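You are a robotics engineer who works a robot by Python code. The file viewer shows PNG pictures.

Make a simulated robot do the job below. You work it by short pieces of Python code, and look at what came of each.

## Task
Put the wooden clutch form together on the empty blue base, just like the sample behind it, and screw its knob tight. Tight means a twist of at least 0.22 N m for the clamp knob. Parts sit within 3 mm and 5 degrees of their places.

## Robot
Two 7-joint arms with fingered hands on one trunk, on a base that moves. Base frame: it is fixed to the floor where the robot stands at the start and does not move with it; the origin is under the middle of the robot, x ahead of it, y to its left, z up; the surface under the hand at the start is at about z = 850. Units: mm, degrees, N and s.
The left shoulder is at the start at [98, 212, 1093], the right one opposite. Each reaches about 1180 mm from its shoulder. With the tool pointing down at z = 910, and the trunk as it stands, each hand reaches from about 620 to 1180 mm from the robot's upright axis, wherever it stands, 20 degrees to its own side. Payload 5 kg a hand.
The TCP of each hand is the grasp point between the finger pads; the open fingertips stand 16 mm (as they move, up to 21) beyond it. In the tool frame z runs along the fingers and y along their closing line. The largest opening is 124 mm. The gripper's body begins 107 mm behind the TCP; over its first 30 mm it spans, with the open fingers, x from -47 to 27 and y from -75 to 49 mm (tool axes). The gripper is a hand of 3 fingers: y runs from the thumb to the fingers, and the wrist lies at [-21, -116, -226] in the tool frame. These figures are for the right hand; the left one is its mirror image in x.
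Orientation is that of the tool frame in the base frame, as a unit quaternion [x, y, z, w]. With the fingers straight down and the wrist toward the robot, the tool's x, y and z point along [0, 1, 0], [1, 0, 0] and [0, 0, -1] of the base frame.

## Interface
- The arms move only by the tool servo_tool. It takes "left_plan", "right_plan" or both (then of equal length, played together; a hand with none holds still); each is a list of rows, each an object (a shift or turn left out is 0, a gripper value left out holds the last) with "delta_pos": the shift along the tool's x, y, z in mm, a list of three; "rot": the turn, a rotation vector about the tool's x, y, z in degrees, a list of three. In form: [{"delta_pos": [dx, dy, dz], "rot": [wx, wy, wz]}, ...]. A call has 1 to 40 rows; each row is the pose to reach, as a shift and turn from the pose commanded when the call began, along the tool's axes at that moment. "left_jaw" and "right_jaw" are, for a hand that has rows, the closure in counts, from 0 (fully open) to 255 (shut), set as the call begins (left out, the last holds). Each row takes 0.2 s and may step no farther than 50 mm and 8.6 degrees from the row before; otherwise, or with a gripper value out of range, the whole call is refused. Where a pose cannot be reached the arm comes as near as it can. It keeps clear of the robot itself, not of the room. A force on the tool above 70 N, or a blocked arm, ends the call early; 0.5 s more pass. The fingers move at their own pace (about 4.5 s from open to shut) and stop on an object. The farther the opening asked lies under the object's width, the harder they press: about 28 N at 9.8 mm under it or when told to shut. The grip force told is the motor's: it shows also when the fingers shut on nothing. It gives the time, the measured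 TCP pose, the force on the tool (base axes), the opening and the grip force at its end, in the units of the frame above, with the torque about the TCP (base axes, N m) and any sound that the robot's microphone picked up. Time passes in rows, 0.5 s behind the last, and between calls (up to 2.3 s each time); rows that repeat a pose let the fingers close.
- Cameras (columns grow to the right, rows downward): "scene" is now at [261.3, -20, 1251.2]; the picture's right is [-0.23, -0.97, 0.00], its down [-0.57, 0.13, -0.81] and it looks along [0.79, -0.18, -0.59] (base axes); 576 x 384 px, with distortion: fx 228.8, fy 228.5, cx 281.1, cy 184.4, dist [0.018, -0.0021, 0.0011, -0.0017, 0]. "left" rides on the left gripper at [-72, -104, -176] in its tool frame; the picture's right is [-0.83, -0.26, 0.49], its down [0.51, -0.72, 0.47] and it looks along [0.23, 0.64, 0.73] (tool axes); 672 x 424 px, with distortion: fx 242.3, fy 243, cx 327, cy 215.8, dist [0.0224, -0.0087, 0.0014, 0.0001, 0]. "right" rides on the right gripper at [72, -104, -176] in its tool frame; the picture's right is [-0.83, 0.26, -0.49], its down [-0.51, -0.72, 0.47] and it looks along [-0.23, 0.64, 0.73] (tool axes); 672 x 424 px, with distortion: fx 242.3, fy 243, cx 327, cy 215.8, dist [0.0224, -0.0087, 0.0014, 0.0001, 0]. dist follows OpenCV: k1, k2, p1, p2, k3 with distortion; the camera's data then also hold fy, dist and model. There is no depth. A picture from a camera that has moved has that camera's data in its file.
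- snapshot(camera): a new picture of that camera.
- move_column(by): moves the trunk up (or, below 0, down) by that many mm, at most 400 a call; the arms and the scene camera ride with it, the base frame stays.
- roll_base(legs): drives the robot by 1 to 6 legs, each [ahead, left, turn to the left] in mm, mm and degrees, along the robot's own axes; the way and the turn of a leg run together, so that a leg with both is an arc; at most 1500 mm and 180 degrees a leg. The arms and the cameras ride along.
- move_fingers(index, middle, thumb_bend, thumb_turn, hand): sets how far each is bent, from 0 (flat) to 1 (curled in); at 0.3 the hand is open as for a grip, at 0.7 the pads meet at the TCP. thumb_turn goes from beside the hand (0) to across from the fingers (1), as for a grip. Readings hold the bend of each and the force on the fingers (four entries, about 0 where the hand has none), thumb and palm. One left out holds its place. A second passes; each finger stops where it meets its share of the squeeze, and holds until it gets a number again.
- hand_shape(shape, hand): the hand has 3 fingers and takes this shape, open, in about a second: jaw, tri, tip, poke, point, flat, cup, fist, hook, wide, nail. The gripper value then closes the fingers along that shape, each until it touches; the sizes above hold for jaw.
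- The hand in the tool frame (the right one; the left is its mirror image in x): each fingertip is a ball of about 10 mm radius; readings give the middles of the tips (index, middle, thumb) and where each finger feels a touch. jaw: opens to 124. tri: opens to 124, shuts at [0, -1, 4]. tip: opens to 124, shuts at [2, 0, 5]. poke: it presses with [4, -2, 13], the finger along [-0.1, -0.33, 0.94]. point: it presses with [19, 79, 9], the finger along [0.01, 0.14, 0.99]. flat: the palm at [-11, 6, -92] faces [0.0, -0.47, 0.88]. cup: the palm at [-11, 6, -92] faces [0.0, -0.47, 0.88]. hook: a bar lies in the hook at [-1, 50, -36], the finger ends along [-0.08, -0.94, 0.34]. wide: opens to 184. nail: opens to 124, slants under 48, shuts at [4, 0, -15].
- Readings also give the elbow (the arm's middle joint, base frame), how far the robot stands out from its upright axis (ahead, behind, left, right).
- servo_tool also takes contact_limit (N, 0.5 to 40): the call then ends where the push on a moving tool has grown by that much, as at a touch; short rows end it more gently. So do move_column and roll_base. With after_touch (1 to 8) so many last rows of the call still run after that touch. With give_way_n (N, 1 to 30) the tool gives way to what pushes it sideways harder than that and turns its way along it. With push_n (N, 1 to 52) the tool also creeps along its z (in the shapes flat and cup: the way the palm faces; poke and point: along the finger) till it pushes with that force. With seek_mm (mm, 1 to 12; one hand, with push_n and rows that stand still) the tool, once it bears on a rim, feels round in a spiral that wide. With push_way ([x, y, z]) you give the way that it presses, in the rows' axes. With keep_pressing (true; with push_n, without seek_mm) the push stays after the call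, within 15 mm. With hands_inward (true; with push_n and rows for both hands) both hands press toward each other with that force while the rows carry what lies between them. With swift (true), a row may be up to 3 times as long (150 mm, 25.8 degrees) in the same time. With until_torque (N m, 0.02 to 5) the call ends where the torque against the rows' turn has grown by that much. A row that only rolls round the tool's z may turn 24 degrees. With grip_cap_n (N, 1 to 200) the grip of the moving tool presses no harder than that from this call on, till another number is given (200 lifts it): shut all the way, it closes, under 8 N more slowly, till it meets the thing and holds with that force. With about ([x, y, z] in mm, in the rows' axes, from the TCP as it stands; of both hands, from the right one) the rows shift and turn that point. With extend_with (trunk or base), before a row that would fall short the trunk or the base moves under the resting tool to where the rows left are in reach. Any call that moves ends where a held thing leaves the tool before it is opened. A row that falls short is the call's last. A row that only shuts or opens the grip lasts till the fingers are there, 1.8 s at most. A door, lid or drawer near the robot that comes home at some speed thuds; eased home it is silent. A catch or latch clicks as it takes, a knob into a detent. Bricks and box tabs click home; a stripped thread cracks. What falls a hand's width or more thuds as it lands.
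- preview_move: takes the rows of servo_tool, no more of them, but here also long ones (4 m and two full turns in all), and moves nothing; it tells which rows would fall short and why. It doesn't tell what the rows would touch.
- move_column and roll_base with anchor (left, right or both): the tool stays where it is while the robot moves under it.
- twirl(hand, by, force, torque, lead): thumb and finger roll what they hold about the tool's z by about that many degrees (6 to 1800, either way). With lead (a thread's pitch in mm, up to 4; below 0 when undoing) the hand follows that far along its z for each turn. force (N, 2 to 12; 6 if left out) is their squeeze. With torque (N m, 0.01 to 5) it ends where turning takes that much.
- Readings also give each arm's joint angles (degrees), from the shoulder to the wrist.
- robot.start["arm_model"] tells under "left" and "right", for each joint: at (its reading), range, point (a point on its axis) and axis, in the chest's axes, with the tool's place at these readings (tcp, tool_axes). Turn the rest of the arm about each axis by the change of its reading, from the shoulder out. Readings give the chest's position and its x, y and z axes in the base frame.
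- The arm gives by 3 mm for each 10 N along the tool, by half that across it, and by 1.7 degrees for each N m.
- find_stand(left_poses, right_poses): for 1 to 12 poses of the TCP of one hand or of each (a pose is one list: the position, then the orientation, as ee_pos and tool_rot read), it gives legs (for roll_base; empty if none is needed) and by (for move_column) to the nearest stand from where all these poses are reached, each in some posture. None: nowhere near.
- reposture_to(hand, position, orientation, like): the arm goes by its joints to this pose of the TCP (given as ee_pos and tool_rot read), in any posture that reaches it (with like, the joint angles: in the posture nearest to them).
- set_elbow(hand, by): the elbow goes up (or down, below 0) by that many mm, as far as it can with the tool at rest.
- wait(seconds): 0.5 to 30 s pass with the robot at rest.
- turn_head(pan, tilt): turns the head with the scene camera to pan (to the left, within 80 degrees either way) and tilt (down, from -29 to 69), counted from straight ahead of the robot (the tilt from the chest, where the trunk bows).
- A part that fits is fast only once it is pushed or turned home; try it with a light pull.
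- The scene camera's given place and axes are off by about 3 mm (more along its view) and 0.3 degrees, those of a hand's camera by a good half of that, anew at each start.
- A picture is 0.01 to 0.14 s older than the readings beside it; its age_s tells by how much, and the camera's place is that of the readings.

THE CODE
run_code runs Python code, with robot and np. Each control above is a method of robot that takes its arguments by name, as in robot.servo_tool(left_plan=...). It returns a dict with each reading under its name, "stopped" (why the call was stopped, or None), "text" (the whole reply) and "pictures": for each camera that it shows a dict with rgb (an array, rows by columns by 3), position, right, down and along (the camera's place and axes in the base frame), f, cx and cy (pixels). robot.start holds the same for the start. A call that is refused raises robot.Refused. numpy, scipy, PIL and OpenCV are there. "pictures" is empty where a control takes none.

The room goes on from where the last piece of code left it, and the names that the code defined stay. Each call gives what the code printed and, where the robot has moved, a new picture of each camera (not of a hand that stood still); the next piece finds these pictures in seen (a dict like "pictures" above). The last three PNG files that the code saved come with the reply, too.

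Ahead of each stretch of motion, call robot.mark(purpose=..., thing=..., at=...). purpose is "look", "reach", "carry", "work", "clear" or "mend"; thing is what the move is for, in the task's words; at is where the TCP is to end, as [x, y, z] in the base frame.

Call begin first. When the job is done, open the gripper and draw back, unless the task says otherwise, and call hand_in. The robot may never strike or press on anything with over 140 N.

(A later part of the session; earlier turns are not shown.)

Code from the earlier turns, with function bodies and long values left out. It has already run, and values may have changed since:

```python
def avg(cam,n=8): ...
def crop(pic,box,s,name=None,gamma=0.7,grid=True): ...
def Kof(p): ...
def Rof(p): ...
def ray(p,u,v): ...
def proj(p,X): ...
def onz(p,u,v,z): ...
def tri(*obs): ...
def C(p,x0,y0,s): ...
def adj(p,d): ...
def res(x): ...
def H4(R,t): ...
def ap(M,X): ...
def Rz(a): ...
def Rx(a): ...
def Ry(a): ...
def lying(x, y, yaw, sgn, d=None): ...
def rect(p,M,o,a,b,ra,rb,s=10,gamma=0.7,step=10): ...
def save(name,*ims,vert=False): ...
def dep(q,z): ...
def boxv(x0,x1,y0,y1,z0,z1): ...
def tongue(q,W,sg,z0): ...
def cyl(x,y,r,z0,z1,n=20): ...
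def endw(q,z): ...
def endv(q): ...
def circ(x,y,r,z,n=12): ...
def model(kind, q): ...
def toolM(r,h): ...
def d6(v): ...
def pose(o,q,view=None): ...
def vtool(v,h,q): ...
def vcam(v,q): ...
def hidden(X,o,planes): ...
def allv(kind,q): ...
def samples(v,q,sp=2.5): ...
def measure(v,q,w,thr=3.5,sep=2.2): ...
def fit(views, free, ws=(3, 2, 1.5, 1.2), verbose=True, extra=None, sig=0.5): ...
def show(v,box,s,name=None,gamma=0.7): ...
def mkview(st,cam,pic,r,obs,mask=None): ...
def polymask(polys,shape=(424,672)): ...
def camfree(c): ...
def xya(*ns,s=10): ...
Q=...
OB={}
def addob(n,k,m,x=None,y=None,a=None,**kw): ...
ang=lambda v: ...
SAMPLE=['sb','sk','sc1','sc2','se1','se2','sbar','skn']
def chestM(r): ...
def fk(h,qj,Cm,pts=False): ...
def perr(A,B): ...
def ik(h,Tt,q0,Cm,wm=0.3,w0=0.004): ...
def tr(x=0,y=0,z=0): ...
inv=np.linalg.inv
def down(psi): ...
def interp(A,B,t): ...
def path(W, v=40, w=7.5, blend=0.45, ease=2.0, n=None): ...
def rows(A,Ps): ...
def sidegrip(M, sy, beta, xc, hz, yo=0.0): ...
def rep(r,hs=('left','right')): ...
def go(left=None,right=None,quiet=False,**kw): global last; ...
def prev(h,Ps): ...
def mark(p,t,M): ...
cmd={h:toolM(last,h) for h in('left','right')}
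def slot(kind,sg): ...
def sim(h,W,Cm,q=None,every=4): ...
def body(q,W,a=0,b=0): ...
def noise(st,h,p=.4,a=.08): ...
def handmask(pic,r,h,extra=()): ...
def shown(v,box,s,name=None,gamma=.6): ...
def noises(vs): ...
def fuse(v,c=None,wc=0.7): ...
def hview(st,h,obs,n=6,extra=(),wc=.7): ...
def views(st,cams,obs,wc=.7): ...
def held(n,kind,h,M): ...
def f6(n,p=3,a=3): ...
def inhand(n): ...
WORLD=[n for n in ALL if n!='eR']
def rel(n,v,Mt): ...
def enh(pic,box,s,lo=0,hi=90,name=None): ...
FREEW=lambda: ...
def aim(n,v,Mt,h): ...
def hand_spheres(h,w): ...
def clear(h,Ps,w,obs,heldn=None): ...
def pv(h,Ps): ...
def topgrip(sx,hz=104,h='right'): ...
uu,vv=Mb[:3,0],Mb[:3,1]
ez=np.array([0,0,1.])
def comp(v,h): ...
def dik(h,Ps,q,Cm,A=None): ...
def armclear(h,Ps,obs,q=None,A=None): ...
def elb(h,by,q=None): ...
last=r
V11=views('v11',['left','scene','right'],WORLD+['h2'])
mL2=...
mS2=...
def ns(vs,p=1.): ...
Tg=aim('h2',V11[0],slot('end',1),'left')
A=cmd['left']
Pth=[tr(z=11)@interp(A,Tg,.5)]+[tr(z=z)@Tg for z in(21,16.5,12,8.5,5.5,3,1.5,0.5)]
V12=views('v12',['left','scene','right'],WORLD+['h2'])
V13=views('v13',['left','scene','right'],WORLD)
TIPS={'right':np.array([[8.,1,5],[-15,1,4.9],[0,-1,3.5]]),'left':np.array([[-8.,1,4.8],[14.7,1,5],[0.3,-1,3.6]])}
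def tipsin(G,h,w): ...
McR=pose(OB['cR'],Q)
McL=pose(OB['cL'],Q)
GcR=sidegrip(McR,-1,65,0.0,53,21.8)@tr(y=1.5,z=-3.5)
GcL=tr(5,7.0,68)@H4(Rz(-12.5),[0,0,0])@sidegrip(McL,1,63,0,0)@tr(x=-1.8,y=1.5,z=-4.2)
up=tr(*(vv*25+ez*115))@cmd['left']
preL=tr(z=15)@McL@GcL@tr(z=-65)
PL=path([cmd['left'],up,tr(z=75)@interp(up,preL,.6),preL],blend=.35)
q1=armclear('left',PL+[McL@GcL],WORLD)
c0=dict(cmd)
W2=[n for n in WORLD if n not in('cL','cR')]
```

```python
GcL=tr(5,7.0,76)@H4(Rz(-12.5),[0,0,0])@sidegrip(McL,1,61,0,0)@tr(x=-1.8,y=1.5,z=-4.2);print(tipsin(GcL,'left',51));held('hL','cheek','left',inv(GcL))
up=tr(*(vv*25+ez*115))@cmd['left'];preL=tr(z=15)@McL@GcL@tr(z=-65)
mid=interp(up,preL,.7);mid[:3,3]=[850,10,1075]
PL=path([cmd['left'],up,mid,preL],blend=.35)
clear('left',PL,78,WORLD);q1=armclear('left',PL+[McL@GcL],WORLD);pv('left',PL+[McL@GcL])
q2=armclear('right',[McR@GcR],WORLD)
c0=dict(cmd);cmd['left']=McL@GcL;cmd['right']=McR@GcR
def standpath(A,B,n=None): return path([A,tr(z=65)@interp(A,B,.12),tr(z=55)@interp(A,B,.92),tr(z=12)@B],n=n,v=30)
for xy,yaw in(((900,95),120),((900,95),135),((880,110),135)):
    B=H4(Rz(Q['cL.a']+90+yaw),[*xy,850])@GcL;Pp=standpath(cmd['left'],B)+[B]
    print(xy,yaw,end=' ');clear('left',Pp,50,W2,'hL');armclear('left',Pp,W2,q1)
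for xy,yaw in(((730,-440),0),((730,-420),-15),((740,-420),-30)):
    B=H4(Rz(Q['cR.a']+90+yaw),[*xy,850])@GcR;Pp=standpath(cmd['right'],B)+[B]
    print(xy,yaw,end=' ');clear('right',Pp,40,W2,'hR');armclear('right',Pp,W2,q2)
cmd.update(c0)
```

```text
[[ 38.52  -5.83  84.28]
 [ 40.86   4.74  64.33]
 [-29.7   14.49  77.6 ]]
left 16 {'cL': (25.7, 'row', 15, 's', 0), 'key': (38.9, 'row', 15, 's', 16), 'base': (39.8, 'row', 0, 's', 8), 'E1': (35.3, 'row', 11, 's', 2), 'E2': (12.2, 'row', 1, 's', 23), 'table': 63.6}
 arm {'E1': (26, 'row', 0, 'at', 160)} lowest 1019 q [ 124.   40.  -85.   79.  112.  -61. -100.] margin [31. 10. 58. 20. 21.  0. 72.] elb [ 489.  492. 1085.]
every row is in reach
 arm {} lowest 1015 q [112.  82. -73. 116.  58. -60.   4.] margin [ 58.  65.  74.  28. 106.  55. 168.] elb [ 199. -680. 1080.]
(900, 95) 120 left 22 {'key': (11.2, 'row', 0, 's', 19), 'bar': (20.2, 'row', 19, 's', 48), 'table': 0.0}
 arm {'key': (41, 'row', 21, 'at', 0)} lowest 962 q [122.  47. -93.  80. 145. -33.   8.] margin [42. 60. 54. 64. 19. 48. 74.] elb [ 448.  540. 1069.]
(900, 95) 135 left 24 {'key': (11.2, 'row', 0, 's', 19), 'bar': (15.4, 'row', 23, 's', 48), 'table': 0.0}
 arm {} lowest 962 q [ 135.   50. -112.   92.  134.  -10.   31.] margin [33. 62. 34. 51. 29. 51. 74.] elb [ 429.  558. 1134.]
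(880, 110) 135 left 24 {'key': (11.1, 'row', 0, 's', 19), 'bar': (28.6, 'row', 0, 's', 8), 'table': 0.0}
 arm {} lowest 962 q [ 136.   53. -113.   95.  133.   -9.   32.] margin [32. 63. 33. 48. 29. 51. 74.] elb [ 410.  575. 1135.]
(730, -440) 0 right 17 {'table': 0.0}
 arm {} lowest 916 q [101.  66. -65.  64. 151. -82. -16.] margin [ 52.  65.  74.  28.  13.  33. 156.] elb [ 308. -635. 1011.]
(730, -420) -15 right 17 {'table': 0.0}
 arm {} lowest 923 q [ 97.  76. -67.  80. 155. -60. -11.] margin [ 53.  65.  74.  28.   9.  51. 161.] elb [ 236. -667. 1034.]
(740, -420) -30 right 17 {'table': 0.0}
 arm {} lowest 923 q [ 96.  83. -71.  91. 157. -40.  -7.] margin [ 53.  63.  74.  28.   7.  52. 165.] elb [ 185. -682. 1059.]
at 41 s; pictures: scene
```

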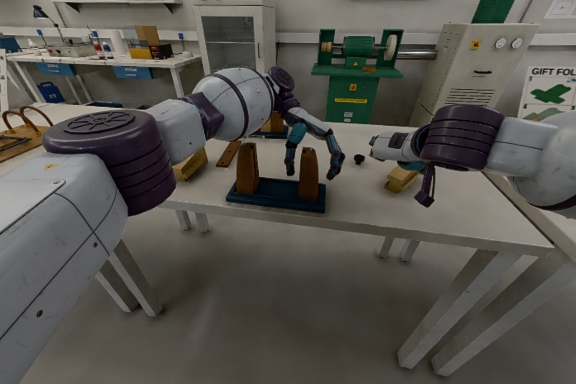

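```python
BR=comp(V13[1],'right')@McR@GcR;print(comp(V13[1],'right')[:3,3],comp(V13[0],'left')[:3,3])
PR=path([cmd['right'],BR@tr(z=-35),BR],v=22,n=len(PL));clear('right',PR,70,WORLD)
mark('reach','light blocks of the clutch form',McL@GcL)
r=go(left=PL,right=PR,right_jaw=105)
V14=views('v14',['left','right','scene'],WORLD)
fit(V14[:2],{**xya('cL','cR',s=.7),**xya('E1','E2',s=1),**ns(V14[:2])})
shown(V14[0],(200,0,560,380),3,'a.png');shown(V14[1],(180,150,420,380),5,'b.png');
print(ap(inv(pose(OB['cR'],Q))@vtool(V14[1],'right',Q),last['right_fingertips']))
```

```text
[ 0.41 -1.21 -0.51] [-2.15 -0.56 -0.74]
right 16 {'cR': (5.1, 'row', 13, 's', 16), 'table': 35.9}
t 45.0 stopped None {}
left [875.9, 133.2, 955.7] err [0.02 1.01 0.9  0.17 0.15 0.11] F [-0.3, 0.4, 0.1] M [-0.02, 0.02, -0.01] w 78.4 g 0.1 
  ff [0.0, 0.2, 0.0, 0.1, 0.1, 0.0] tips [[-7.7, 49.0, 5.5], [16.2, 48.4, 5.8], [-0.2, -50.3, 2.9]] 
  q [129.2, 43.7, -85.3, 85.9, 113.2, -64.0, -94.9] elb [468.9, 515.9, 1120.6]
right [729.6, -492.6, 903.5] err [-0.26  0.94 -0.98  0.04 -0.06  0.21] F [-0.9, -0.7, 0.1] M [0.0, -0.01, -0.03] w 72.8 g 0.1 
  ff [0.0, 0.0, 0.1, 0.1, 0.0, 0.0] tips [[7.1, 46.3, 4.9], [-14.8, 46.5, 4.6], [-0.6, -46.9, 3.3]] 
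  q [112.3, 82.1, -73.3, 116.2, 58.0, -59.0, 3.1] elb [198.3, -678.8, 1080.3]
   {"left joints allow a turn about the tool's z of": [110.0, -50.0], "right joints allow a turn about the tool's z of": [90.0, -190.0]}
v14 left read-cmd [0.24 1.7  0.82] rot [0.18 0.15 0.04]
v14 right read-cmd [ 0.04  0.66 -0.28] rot [0.11 0.04 0.15]
{'v14l:cL': (145, 0.1), 'v14l:cR': (12, 0.45), 'v14l:key': (180, 0.1), 'v14l:bar': (43, 0.08), 'v14l:base': (120, 0.23), 'v14l:sb': (20, 0.17), 'v14l:sk': (37, 0.09), 'v14l:sc1': (31, 0.12), 'v14l:sc2': (43, 0.09), 'v14l:se1': (14, 0.07), 'v14l:se2': (44, 0.12), 'v14l:sbar': (62, 0.17), 'v14l:skn': (5, 0.19), 'v14l:E1': (38, 0.11), 'v14l:E2': (108, 0.11), 'v14r:cR': (206, 0.09), 'v14r:base': (4, 0.23), 'v14r:knob': (47, 0.21), 'v14r:sb': (32, 0.31), 'v14r:sk': (7, 0.05), 'v14r:sc1': (26, 0.08), 'v14r:se1': (34, 0.11), 'v14r:sbar': (19, 0.68)}
cL.x 986.55~0.18; cL.y 90.74~0.21; cL.a 150.10~0.14; cR.x 754.94~0.30; cR.y -543.01~0.24; cR.a 118.27~0.11; E1.x 0.80~0.62; E1.y 0.20~0.34; E1.a 0.56~0.92; E2.x -0.36~0.72; E2.y 0.52~0.26; E2.a 0.75~0.45; v14.l0 0.51~0.06; v14.l1 -0.57~0.05; v14.l2 -1.43~0.16; v14.l3 0.05~0.03; v14.l4 0.03~0.02; v14.l5 -0.01~0.01; v14.r0 0.05~0.19; v14.r1 -0.47~0.29; v14.r2 -0.16~0.24; v14.r3 -0.04~0.03; v14.r4 -0.03~0.07; v14.r5 0.02~0.03
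[[-47.28  17.05  58.31]
 [-47.52  26.55  38.57]
 [ 45.91  21.63  51.75]]
at 45 s; pictures: scene, right, left, a.png, b.png
```

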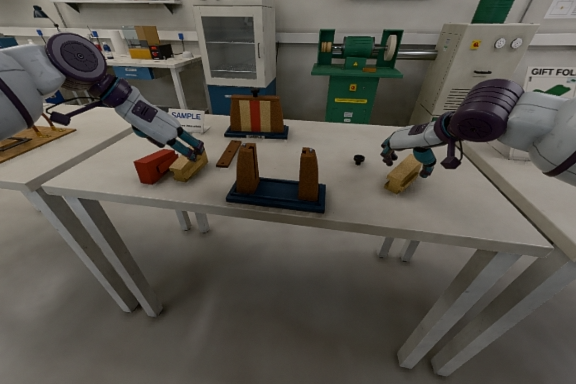

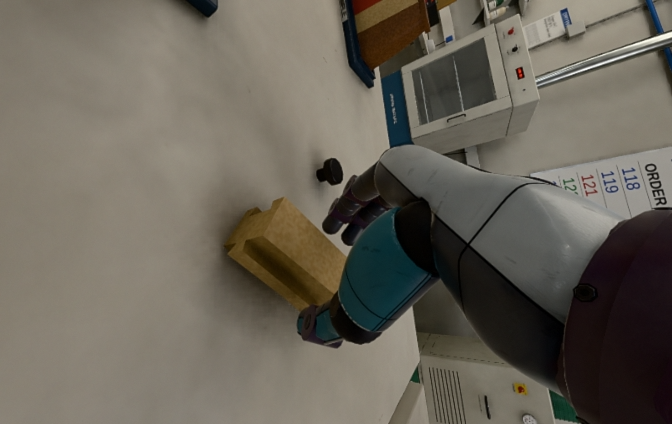

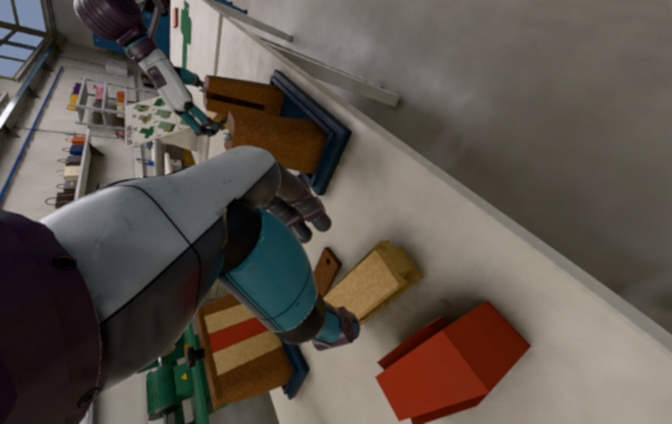

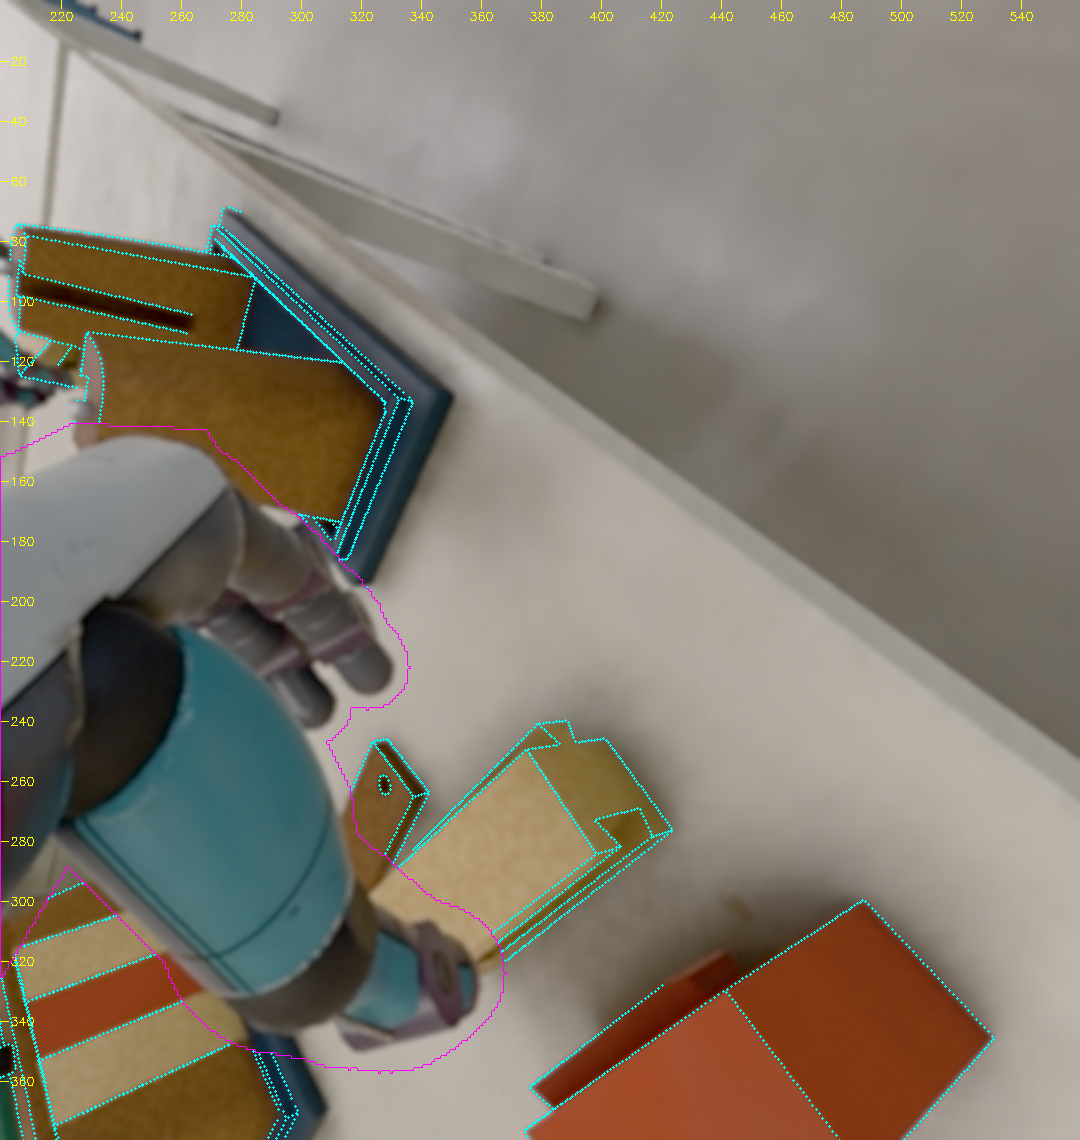

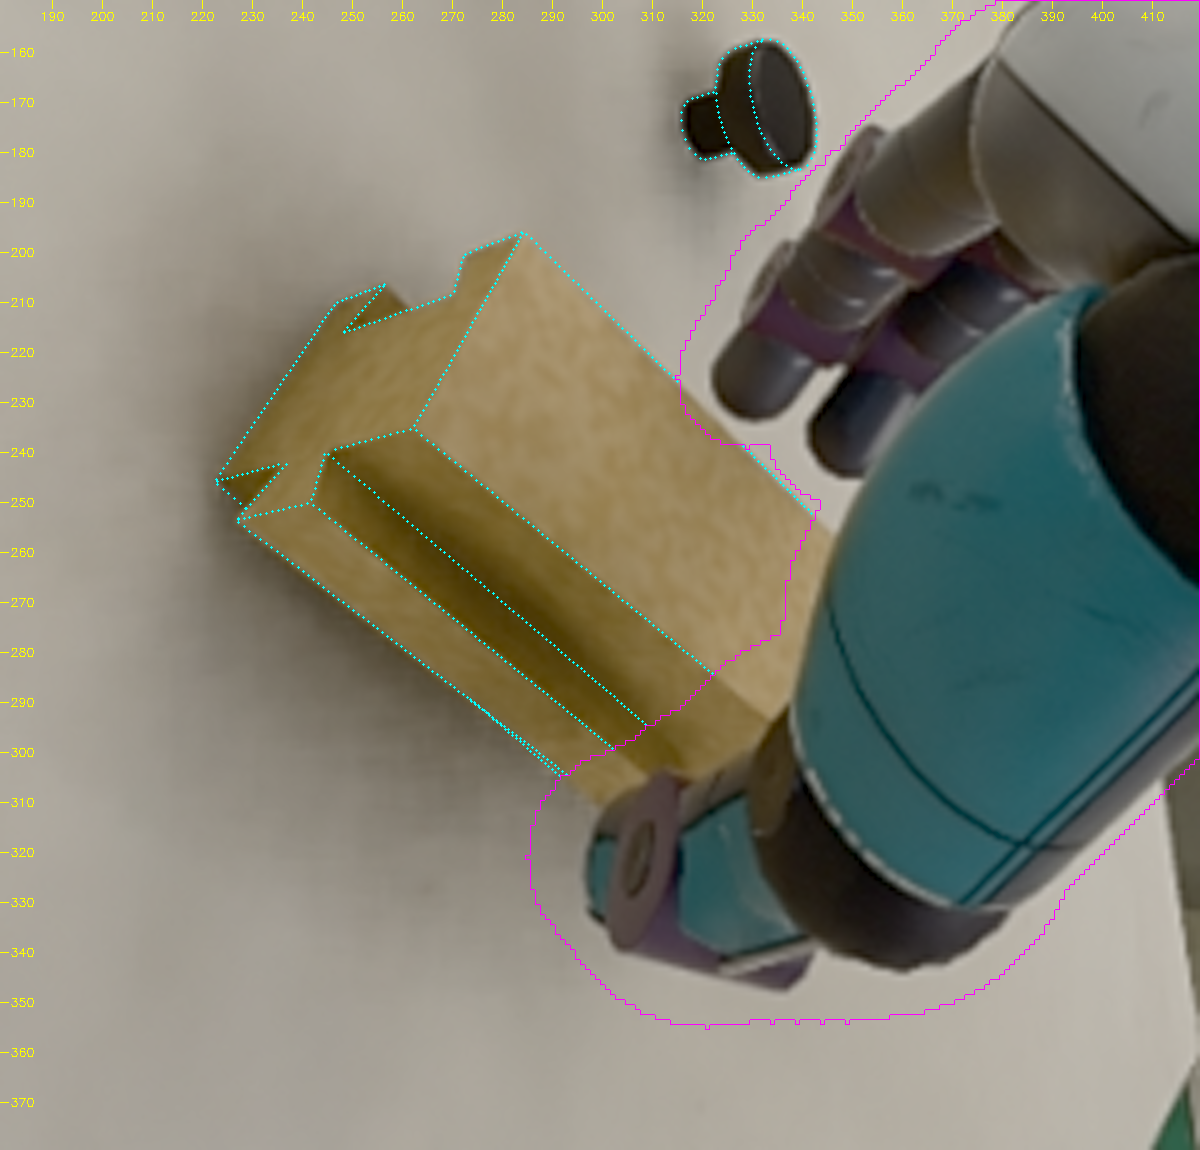

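```python
o=tr(.3,1.3,.6);cmd['left']=o@cmd['left'];V14[0]['cmd']=o@V14[0]['cmd']
McL=pose(OB['cL'],Q);BL=comp(V14[0],'left')@McL@GcL
Pth=path([cmd['left'],BL@tr(z=-35),BL],v=20);clear('left',Pth,72,WORLD)
r=go(left=Pth,right=[cmd['right']],left_jaw=106,right_jaw=255)
if not r['stopped']: r=go(left=[BL],left_jaw=255)
rep(r,['right'])
WORLD=[n for n in WORLD if n not in('cL','cR')]
V15=views('v15',['left','right'],WORLD+['hL','hR']);V15[0]['skip']=['hR']
fit(V15,{**f6('hL',2,2),**f6('hR',2,2),**ns(V15)},ws=(4,2.5,1.5,1.2))
shown(V15[0],(260,180,460,380),5,'a.png');shown(V15[1],(190,170,400,370),5,'b.png');
for h,n in(('left','hL'),('right','hR')): print(ap(inv(inhand(n)),last[h+'_touch']))
```

```text
left 6 {'cL': (5.2, 'row', 3, 's', 16), 'key': (4.9, 'row', 5, 's', 17), 'bar': (30.4, 'row', 5, 's', 8), 'table': 7.5}
t 46.6 stopped None {}
left [913.7, 124.4, 886.0] err [-0.3  -0.56 -0.07 -0.14 -0.    0.1 ] F [0.5, 1.2, 0.5] M [-0.03, 0.0, -0.01] w 72.2 g 0.2 
  ff [0.0, 0.0, 0.0, 0.0, 0.1, 0.0] tips [[-7.9, 45.0, 4.8], [15.8, 45.7, 4.2], [0.6, -46.4, 3.1]] 
  q [125.1, 39.9, -87.1, 79.2, 113.0, -60.5, -100.4] elb [488.0, 493.0, 1089.1]
right [730.0, -492.5, 904.9] err [ 0.14  1.04  0.42  0.04 -0.06  0.21] F [-0.4, 1.0, 0.3] M [-0.06, -0.03, 0.01] w 35.0 g 5.3 
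  ff [1.6, 0.8, 0.1, 0.0, 2.1, 0.0] tips [[7.9, 25.6, 6.0], [-15.1, 24.5, 4.6], [0.2, -31.7, 4.0]] 
  q [112.6, 82.1, -73.0, 116.1, 58.2, -59.3, 2.9] elb [200.3, -680.5, 1079.0]
   {'right_touch': [[8.2, 17.4, 4.2], [-14.9, 16.5, 5.1], [-0.1, -23.5, 3.1]], "left joints allow a turn about the tool's z of": [110.0, -50.0], "right joints allow a turn about the tool's z of": [90.0, -190.0]}
t 48.4 stopped None {}
left [913.8, 124.3, 886.1] err [-0.2  -0.66  0.03 -0.14 -0.    0.1 ] F [-0.2, -0.2, -0.2] M [-0.03, -0.01, -0.01] w 44.0 g 27.5 
  ff [16.7, 8.0, 0.0, 0.1, 24.9, 0.0] tips [[-9.0, 32.1, 5.6], [15.9, 30.3, 5.0], [0.3, -33.5, 2.3]] 
  q [125.1, 39.9, -87.1, 79.3, 113.0, -60.5, -100.4] elb [488.0, 493.0, 1089.1]
   {'left_mean force': [-0.14, -0.11, 0.04], 'left_touch': [[-9.1, 25.2, 6.0], [14.7, 23.0, 5.9], [-0.1, -27.3, 2.1]], 'right_mean force': [0.07, 0.32, 0.19], 'right_touch': [[7.7, 16.9, 4.8], [-15.6, 16.8, 3.8], [0.3, -22.5, 3.2]], "left joints allow a turn about the tool's z of": [110.0, -50.0]}
t 48.4 stopped None {}
right [731.0, -493.3, 906.8] err [ 1.14  0.24  2.32  0.21 -0.04  0.12] F [0.2, -0.6, 0.8] M [-0.02, 0.0, 0.03] w 31.5 g 28.4 
  ff [17.6, 8.6, 0.0, 0.1, 26.3, 0.1] tips [[7.7, 23.8, 4.8], [-15.7, 24.8, 3.6], [-0.2, -28.3, 3.4]] 
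  q [112.6, 82.1, -73.1, 116.1, 58.3, -59.2, 2.9] elb [200.3, -680.5, 1079.0]
   {'left_mean force': [-0.14, -0.11, 0.04], 'left_touch': [[-9.1, 25.2, 6.0], [14.7, 23.0, 5.9], [-0.1, -27.3, 2.1]], 'right_mean force': [0.07, 0.32, 0.19], 'right_touch': [[7.7, 16.9, 4.8], [-15.6, 16.8, 3.8], [0.3, -22.5, 3.2]], "left joints allow a turn about the tool's z of": [110.0, -50.0]}
v15 left read-cmd [0.72 0.62 0.17] rot [ 0.08 -0.02  0.1 ]
v15 right read-cmd [0.28 0.08 1.28] rot [ 0.2  -0.01  0.12]
{'v15l:key': (190, 0.1), 'v15l:base': (114, 0.25), 'v15l:knob': (10, 0.25), 'v15l:sb': (35, 0.16), 'v15l:sk': (37, 0.08), 'v15l:sc1': (16, 0.11), 'v15l:sc2': (57, 0.08), 'v15l:se1': (4, 0.08), 'v15l:se2': (50, 0.14), 'v15l:sbar': (22, 0.2), 'v15l:skn': (2, 0.28), 'v15l:E1': (79, 0.14), 'v15l:E2': (71, 0.15), 'v15l:hL': (113, 0.12), 'v15r:base': (4, 0.01), 'v15r:knob': (47, 0.14), 'v15r:sb': (28, 0.24), 'v15r:sk': (6, 0.05), 'v15r:sc1': (25, 0.09), 'v15r:se1': (35, 0.16), 'v15r:sbar': (19, 0.48), 'v15r:hR': (206, 0.1)}
hL.0 0.78~0.19; hL.1 0.35~0.55; hL.2 -0.38~1.00; hL.3 0.99~0.29; hL.4 -0.01~0.46; hL.5 0.69~0.34; hR.0 0.56~0.08; hR.1 -0.18~0.20; hR.2 -1.02~0.38; hR.3 0.22~0.13; hR.4 0.02~0.17; hR.5 0.19~0.14; v15.l0 -0.18~0.03; v15.l1 -0.24~0.03; v15.l2 -0.62~0.08; v15.l3 0.01~0.02; v15.l4 0.03~0.02; v15.l5 0.05~0.01; v15.r0 0.07~0.21; v15.r1 0.21~0.31; v15.r2 0.36~0.31; v15.r3 0.06~0.04; v15.r4 -0.03~0.09; v15.r5 -0.09~0.04
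[[ 29.42  -5.63  85.1 ]
 [ 29.5    6.21  64.34]
 [-20.55  12.29  79.24]]
[[-18.58  16.72  58.57]
 [-18.55  27.48  37.87]
 [ 20.8   21.22  52.35]]
at 48 s; pictures: scene, right, left, a.png, b.png
```

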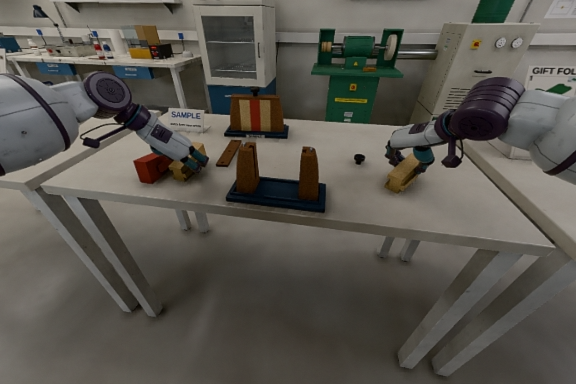

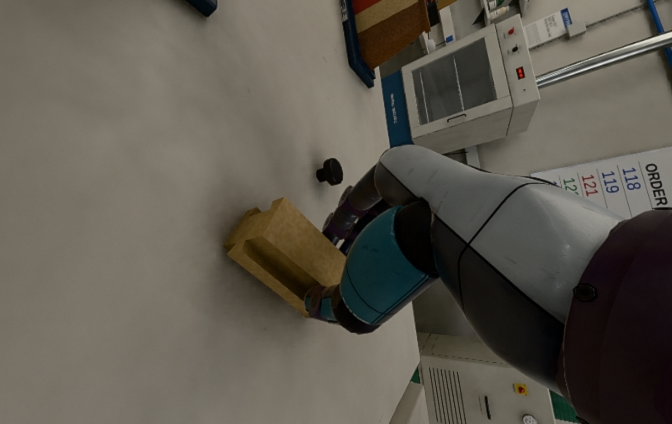

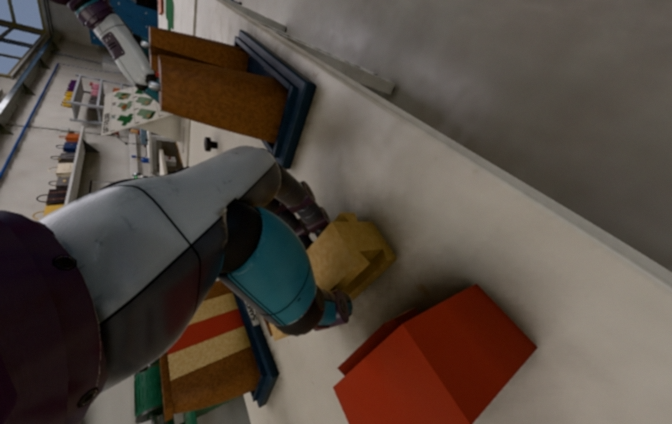

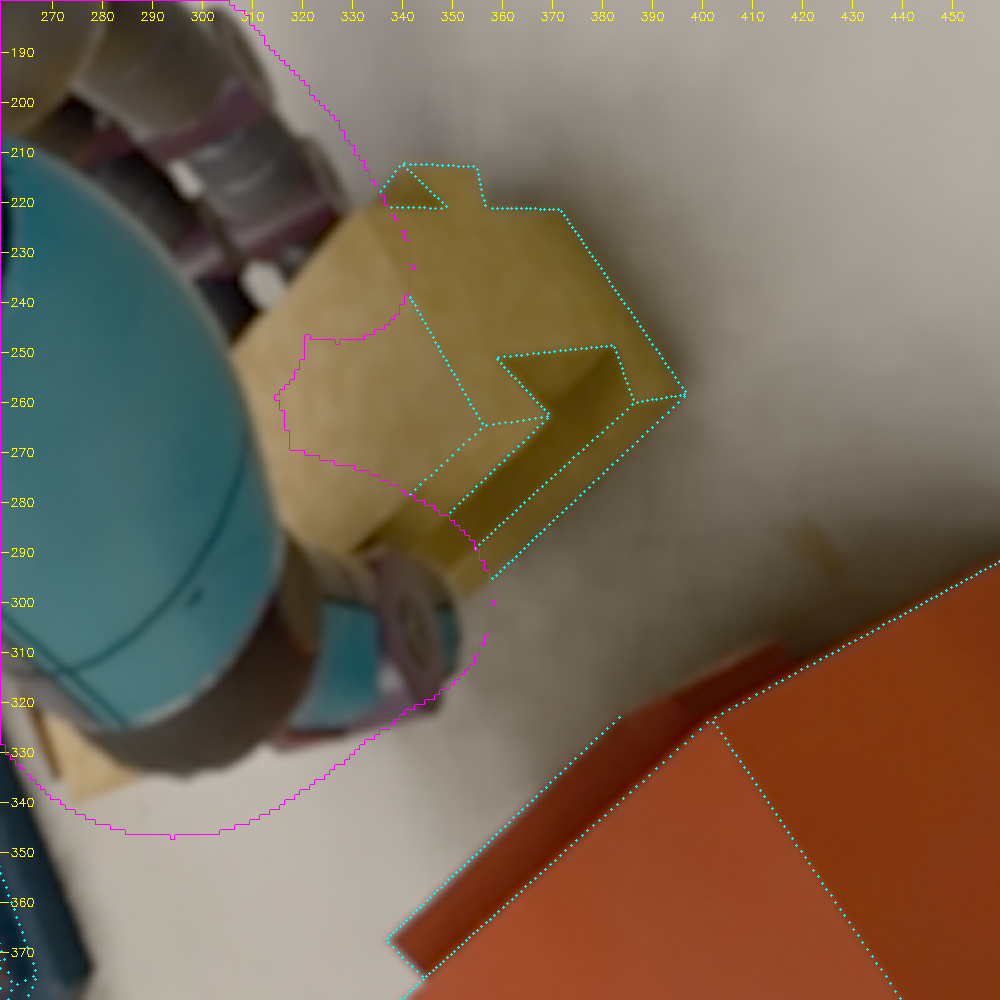

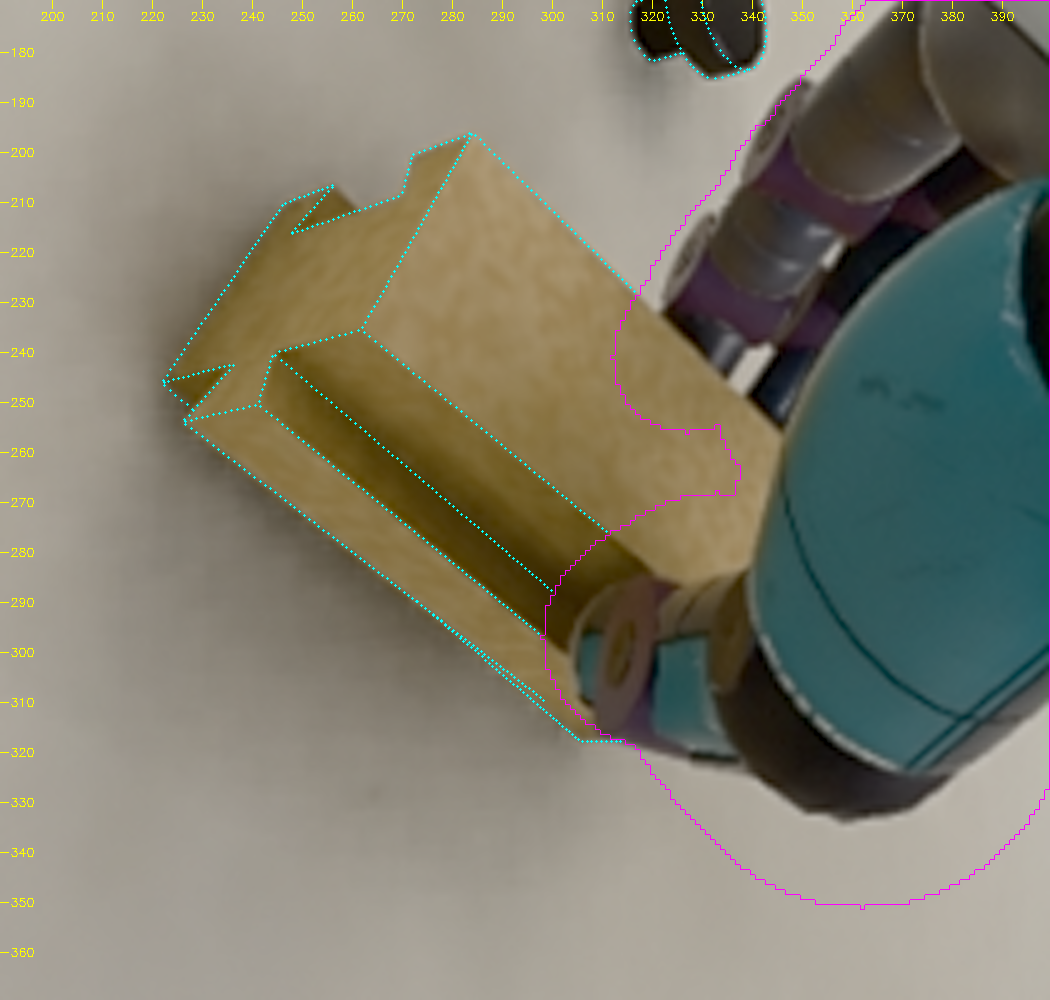

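```python
stL=H4(Rz(Q['cL.a']+90+122),[888,100,850]);stR=H4(Rz(Q['cR.a']+90),[730,-440,850])
PL=standpath(cmd['left'],stL@inv(inhand('hL')));PR=standpath(cmd['right'],stR@inv(inhand('hR')),n=len(PL))
for h,p,n,w in(('left',PL,'hL',50),('right',PR,'hR',40)): clear(h,p,w,WORLD,n);clear(h,p[3:],w,[],n);armclear(h,p,WORLD);pv(h,p)
mark('carry','light blocks, stood upright for a grip from above',stL@inv(inhand('hL')))
r=go(left=PL,right=PR)
V16=views('v16',['left','right'],WORLD+['hL','hR']);V16[0]['skip']=['hR'];V16[1]['skip']=['hL']
fit(V16,{**f6('hL',2,2),**f6('hR',2,2),**ns(V16)},ws=(4,2.5,1.5,1.2))
shown(V16[0],(260,100,560,400),4,'a.png');shown(V16[1],(100,100,400,400),4,'b.png');
print(rel('hL',V16[0],stL),rel('hR',V16[1],stR))
```

```text
left 22 {'key': (10.8, 'row', 0, 's', 19), 'bar': (28.0, 'row', 0, 's', 8), 'table': 1.2}
left 19 {'table': 12.0}
 arm {} lowest 975 q [127.  50. -98.  85. 145. -27.  12.] margin [41. 61. 49. 59. 19. 50. 73.] elb [ 435.  554. 1091.]
every row is in reach
right 22 {'table': 1.4}
right 19 {'table': 12.0}
 arm {} lowest 922 q [101.  67. -65.  65. 151. -82. -15.] margin [ 52.  65.  74.  28.  13.  33. 157.] elb [ 304. -638. 1013.]
every row is in reach
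t 53.3 stopped None {}
left [894.5, 108.1, 942.0] err [ 0.23 -0.92 -0.11  0.13 -0.17  0.19] F [-0.9, 0.4, -1.8] M [0.03, 0.0, 0.02] w 43.0 g 27.7 
  ff [18.1, 8.4, 0.0, 0.1, 26.5, 0.0] tips [[-7.3, 31.7, 4.5], [15.2, 30.2, 5.8], [-1.4, -34.0, 3.7]] 
  q [124.4, 49.9, -95.1, 85.0, 140.4, -27.8, 14.7] elb [433.5, 556.5, 1080.0]
right [742.5, -459.6, 915.2] err [-0.49  0.99 -0.34 -0.05 -0.    0.11] F [-1.0, -0.5, -1.9] M [-0.02, -0.05, -0.02] w 31.6 g 28.2 
  ff [17.2, 9.2, 0.0, 0.0, 26.4, 0.1] tips [[7.7, 23.8, 4.8], [-15.7, 24.8, 3.6], [-1.1, -30.3, 3.2]] 
  q [101.0, 66.5, -64.9, 64.6, 150.9, -82.0, -15.3] elb [302.0, -640.3, 1012.6]
   {'left_touch': [[-8.0, 26.3, 6.2], [14.6, 23.2, 5.6], [-0.3, -27.1, 2.3]], 'right_touch': [[9.2, 17.7, 5.1], [-16.2, 17.2, 4.1], [-1.2, -22.1, 3.3]], "left joints allow a turn about the tool's z of": [110.0, -140.0], "right joints allow a turn about the tool's z of": [130.0, -50.0]}
v16 left read-cmd [ 0.34 -1.   -0.12] rot [ 0.15 -0.12  0.09]
v16 right read-cmd [-0.22  0.71 -0.12] rot [-0.05  0.26 -0.  ]
{'v16l:bar': (21, 0.08), 'v16l:base': (83, 0.33), 'v16l:knob': (29, 0.16), 'v16l:sb': (43, 0.29), 'v16l:sk': (53, 0.06), 'v16l:sc1': (50, 0.08), 'v16l:sc2': (55, 0.06), 'v16l:se1': (42, 0.12), 'v16l:se2': (48, 0.11), 'v16l:sbar': (76, 0.2), 'v16l:skn': (14, 0.33), 'v16l:E1': (97, 0.12), 'v16l:E2': (96, 0.12), 'v16l:hL': (120, 0.07), 'v16r:key': (24, 0.11), 'v16r:bar': (71, 0.08), 'v16r:base': (20, 0.1), 'v16r:sb': (30, 0.09), 'v16r:sk': (40, 0.06), 'v16r:sc1': (42, 0.07), 'v16r:sc2': (34, 0.07), 'v16r:se1': (41, 0.07), 'v16r:se2': (30, 0.06), 'v16r:sbar': (25, 0.14), 'v16r:skn': (24, 0.22), 'v16r:E1': (66, 0.12), 'v16r:E2': (51, 0.07), 'v16r:hR': (206, 0.09)}
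hL.0 0.37~0.09; hL.1 0.35~0.40; hL.2 -1.16~0.74; hL.3 0.92~0.19; hL.4 -0.19~0.24; hL.5 -0.55~0.20; hR.0 0.34~0.06; hR.1 -0.20~0.21; hR.2 -0.99~0.41; hR.3 0.13~0.14; hR.4 -1.27~0.15; hR.5 -0.10~0.13; v16.l0 0.04~0.13; v16.l1 0.94~0.11; v16.l2 1.32~0.14; v16.l3 -0.04~0.02; v16.l4 -0.00~0.03; v16.l5 0.03~0.02; v16.r0 -0.41~0.30; v16.r1 0.40~0.18; v16.r2 0.38~0.49; v16.r3 0.02~0.05; v16.r4 -0.03~0.04; v16.r5 -0.06~0.03
[-0.25 -0.99 12.12  0.17  0.9   0.77] [-0.48  0.86 10.69  1.23  0.09  0.08]
at 53 s; pictures: scene, right, left, a.png, b.png
```

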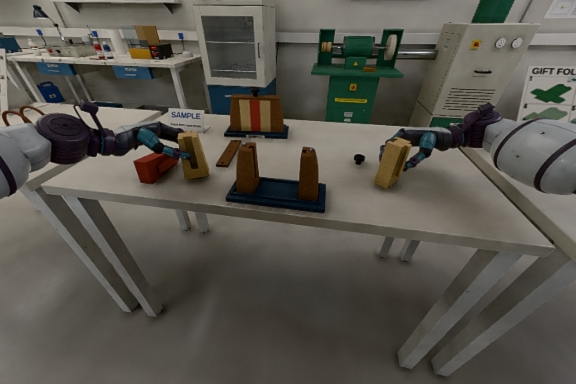

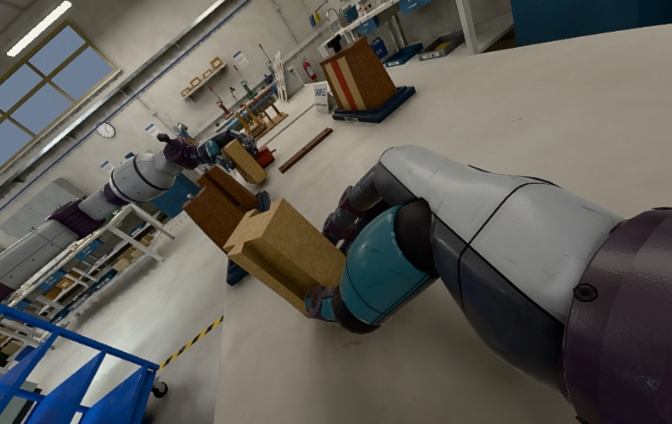

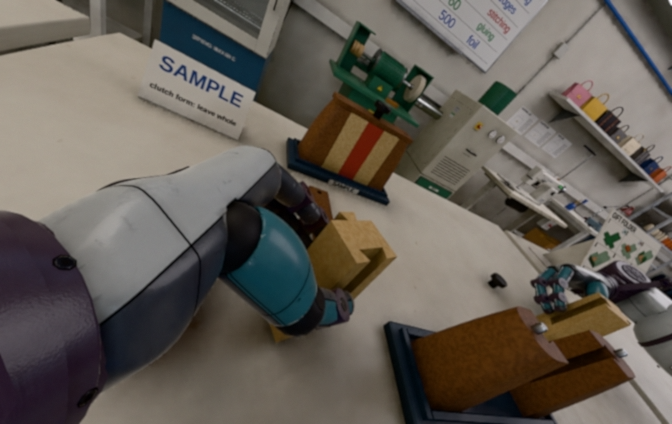

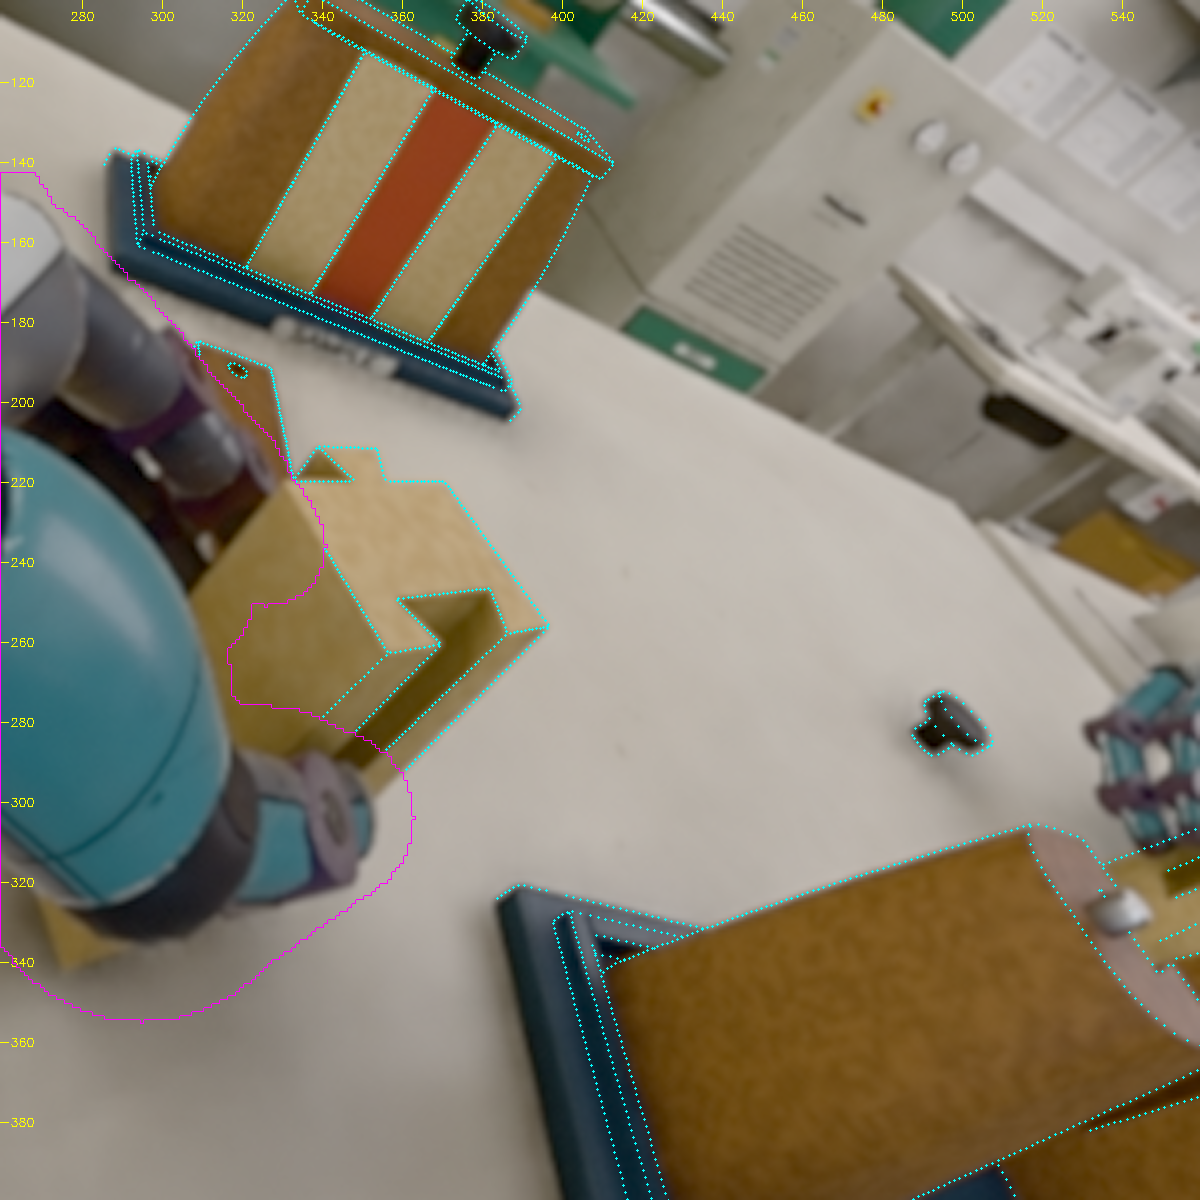

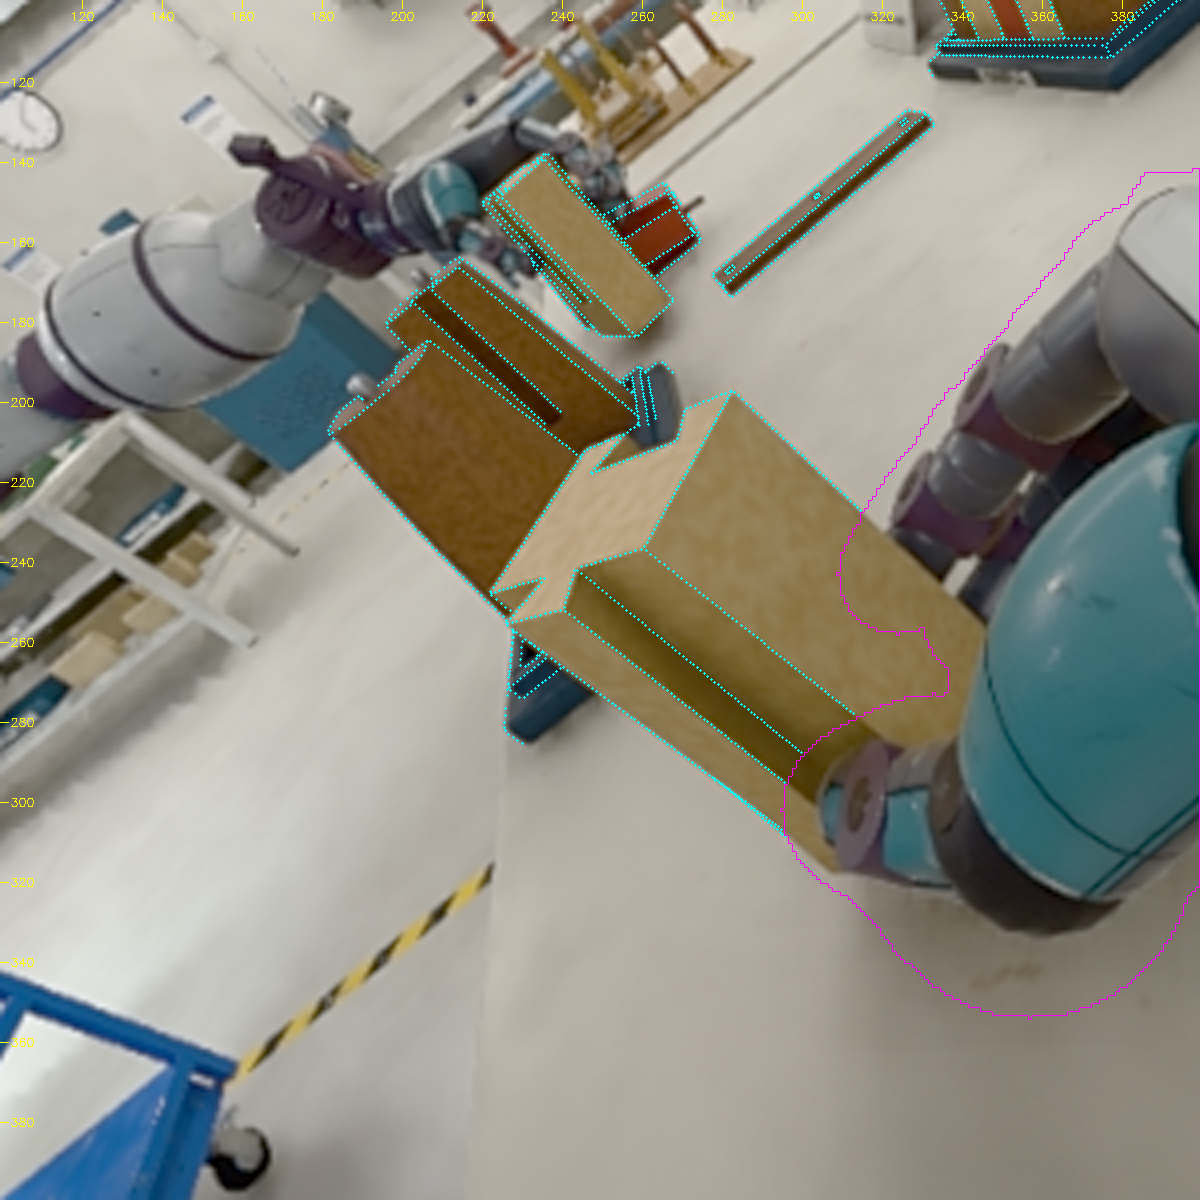

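```python
TL=aim('hL',V16[0],stL,'left');TR=aim('hR',V16[1],stR,'right')
mk=lambda h,T_:[tr(z=4)@interp(cmd[h],T_,.5)]+[tr(z=z)@T_ for z in(6,3,1,-.5)]
r=go(left=mk('left',TL),right=mk('right',TR))
if not r['stopped'] and r['left_wrist_force'][2]>-.8 and r['right_wrist_force'][2]>-.8:
    mark('clear','light blocks',tr(z=80)@TL)
    r=go(left=[cmd['left']],right=[cmd['right']],left_jaw=80,right_jaw=80)
```

```text
t 54.5 stopped None {}
left [894.0, 109.4, 929.5] err [ 0.66 -0.73 -0.06  0.23 -0.09  0.03] F [0.5, -0.1, -2.1] M [0.01, -0.01, 0.02] w 42.2 g 27.5 
  ff [17.6, 8.5, 0.1, 0.1, 25.8, 0.0] tips [[-7.3, 31.7, 4.5], [15.2, 30.2, 5.8], [-1.4, -34.0, 3.7]] 
  q [122.2, 49.8, -93.4, 84.4, 141.0, -28.2, 11.8] elb [431.3, 555.0, 1070.9]
right [744.5, -461.4, 902.7] err [ 1.73 -0.32 -1.13  0.09  0.13  0.03] F [0.1, -0.2, -2.2] M [-0.04, -0.08, -0.02] w 31.6 g 28.1 
  ff [17.3, 9.1, 0.0, 0.0, 26.4, 0.1] tips [[7.7, 23.8, 4.8], [-15.7, 24.8, 3.6], [-1.1, -30.3, 3.2]] 
  q [96.4, 65.2, -58.8, 63.3, 148.9, -83.4, -14.5] elb [306.8, -632.2, 998.2]
   {'left_touch': [[-8.0, 25.8, 6.2], [14.7, 23.1, 5.7], [-0.1, -28.0, 2.1]], 'right_touch': [[8.2, 18.0, 4.8], [-15.6, 17.0, 4.6], [-1.1, -22.5, 2.4]], "left joints allow a turn about the tool's z of": [110.0, -150.0], "right joints allow a turn about the tool's z of": [130.0, -50.0]}
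at 55 s; pictures: scene, right, left
```

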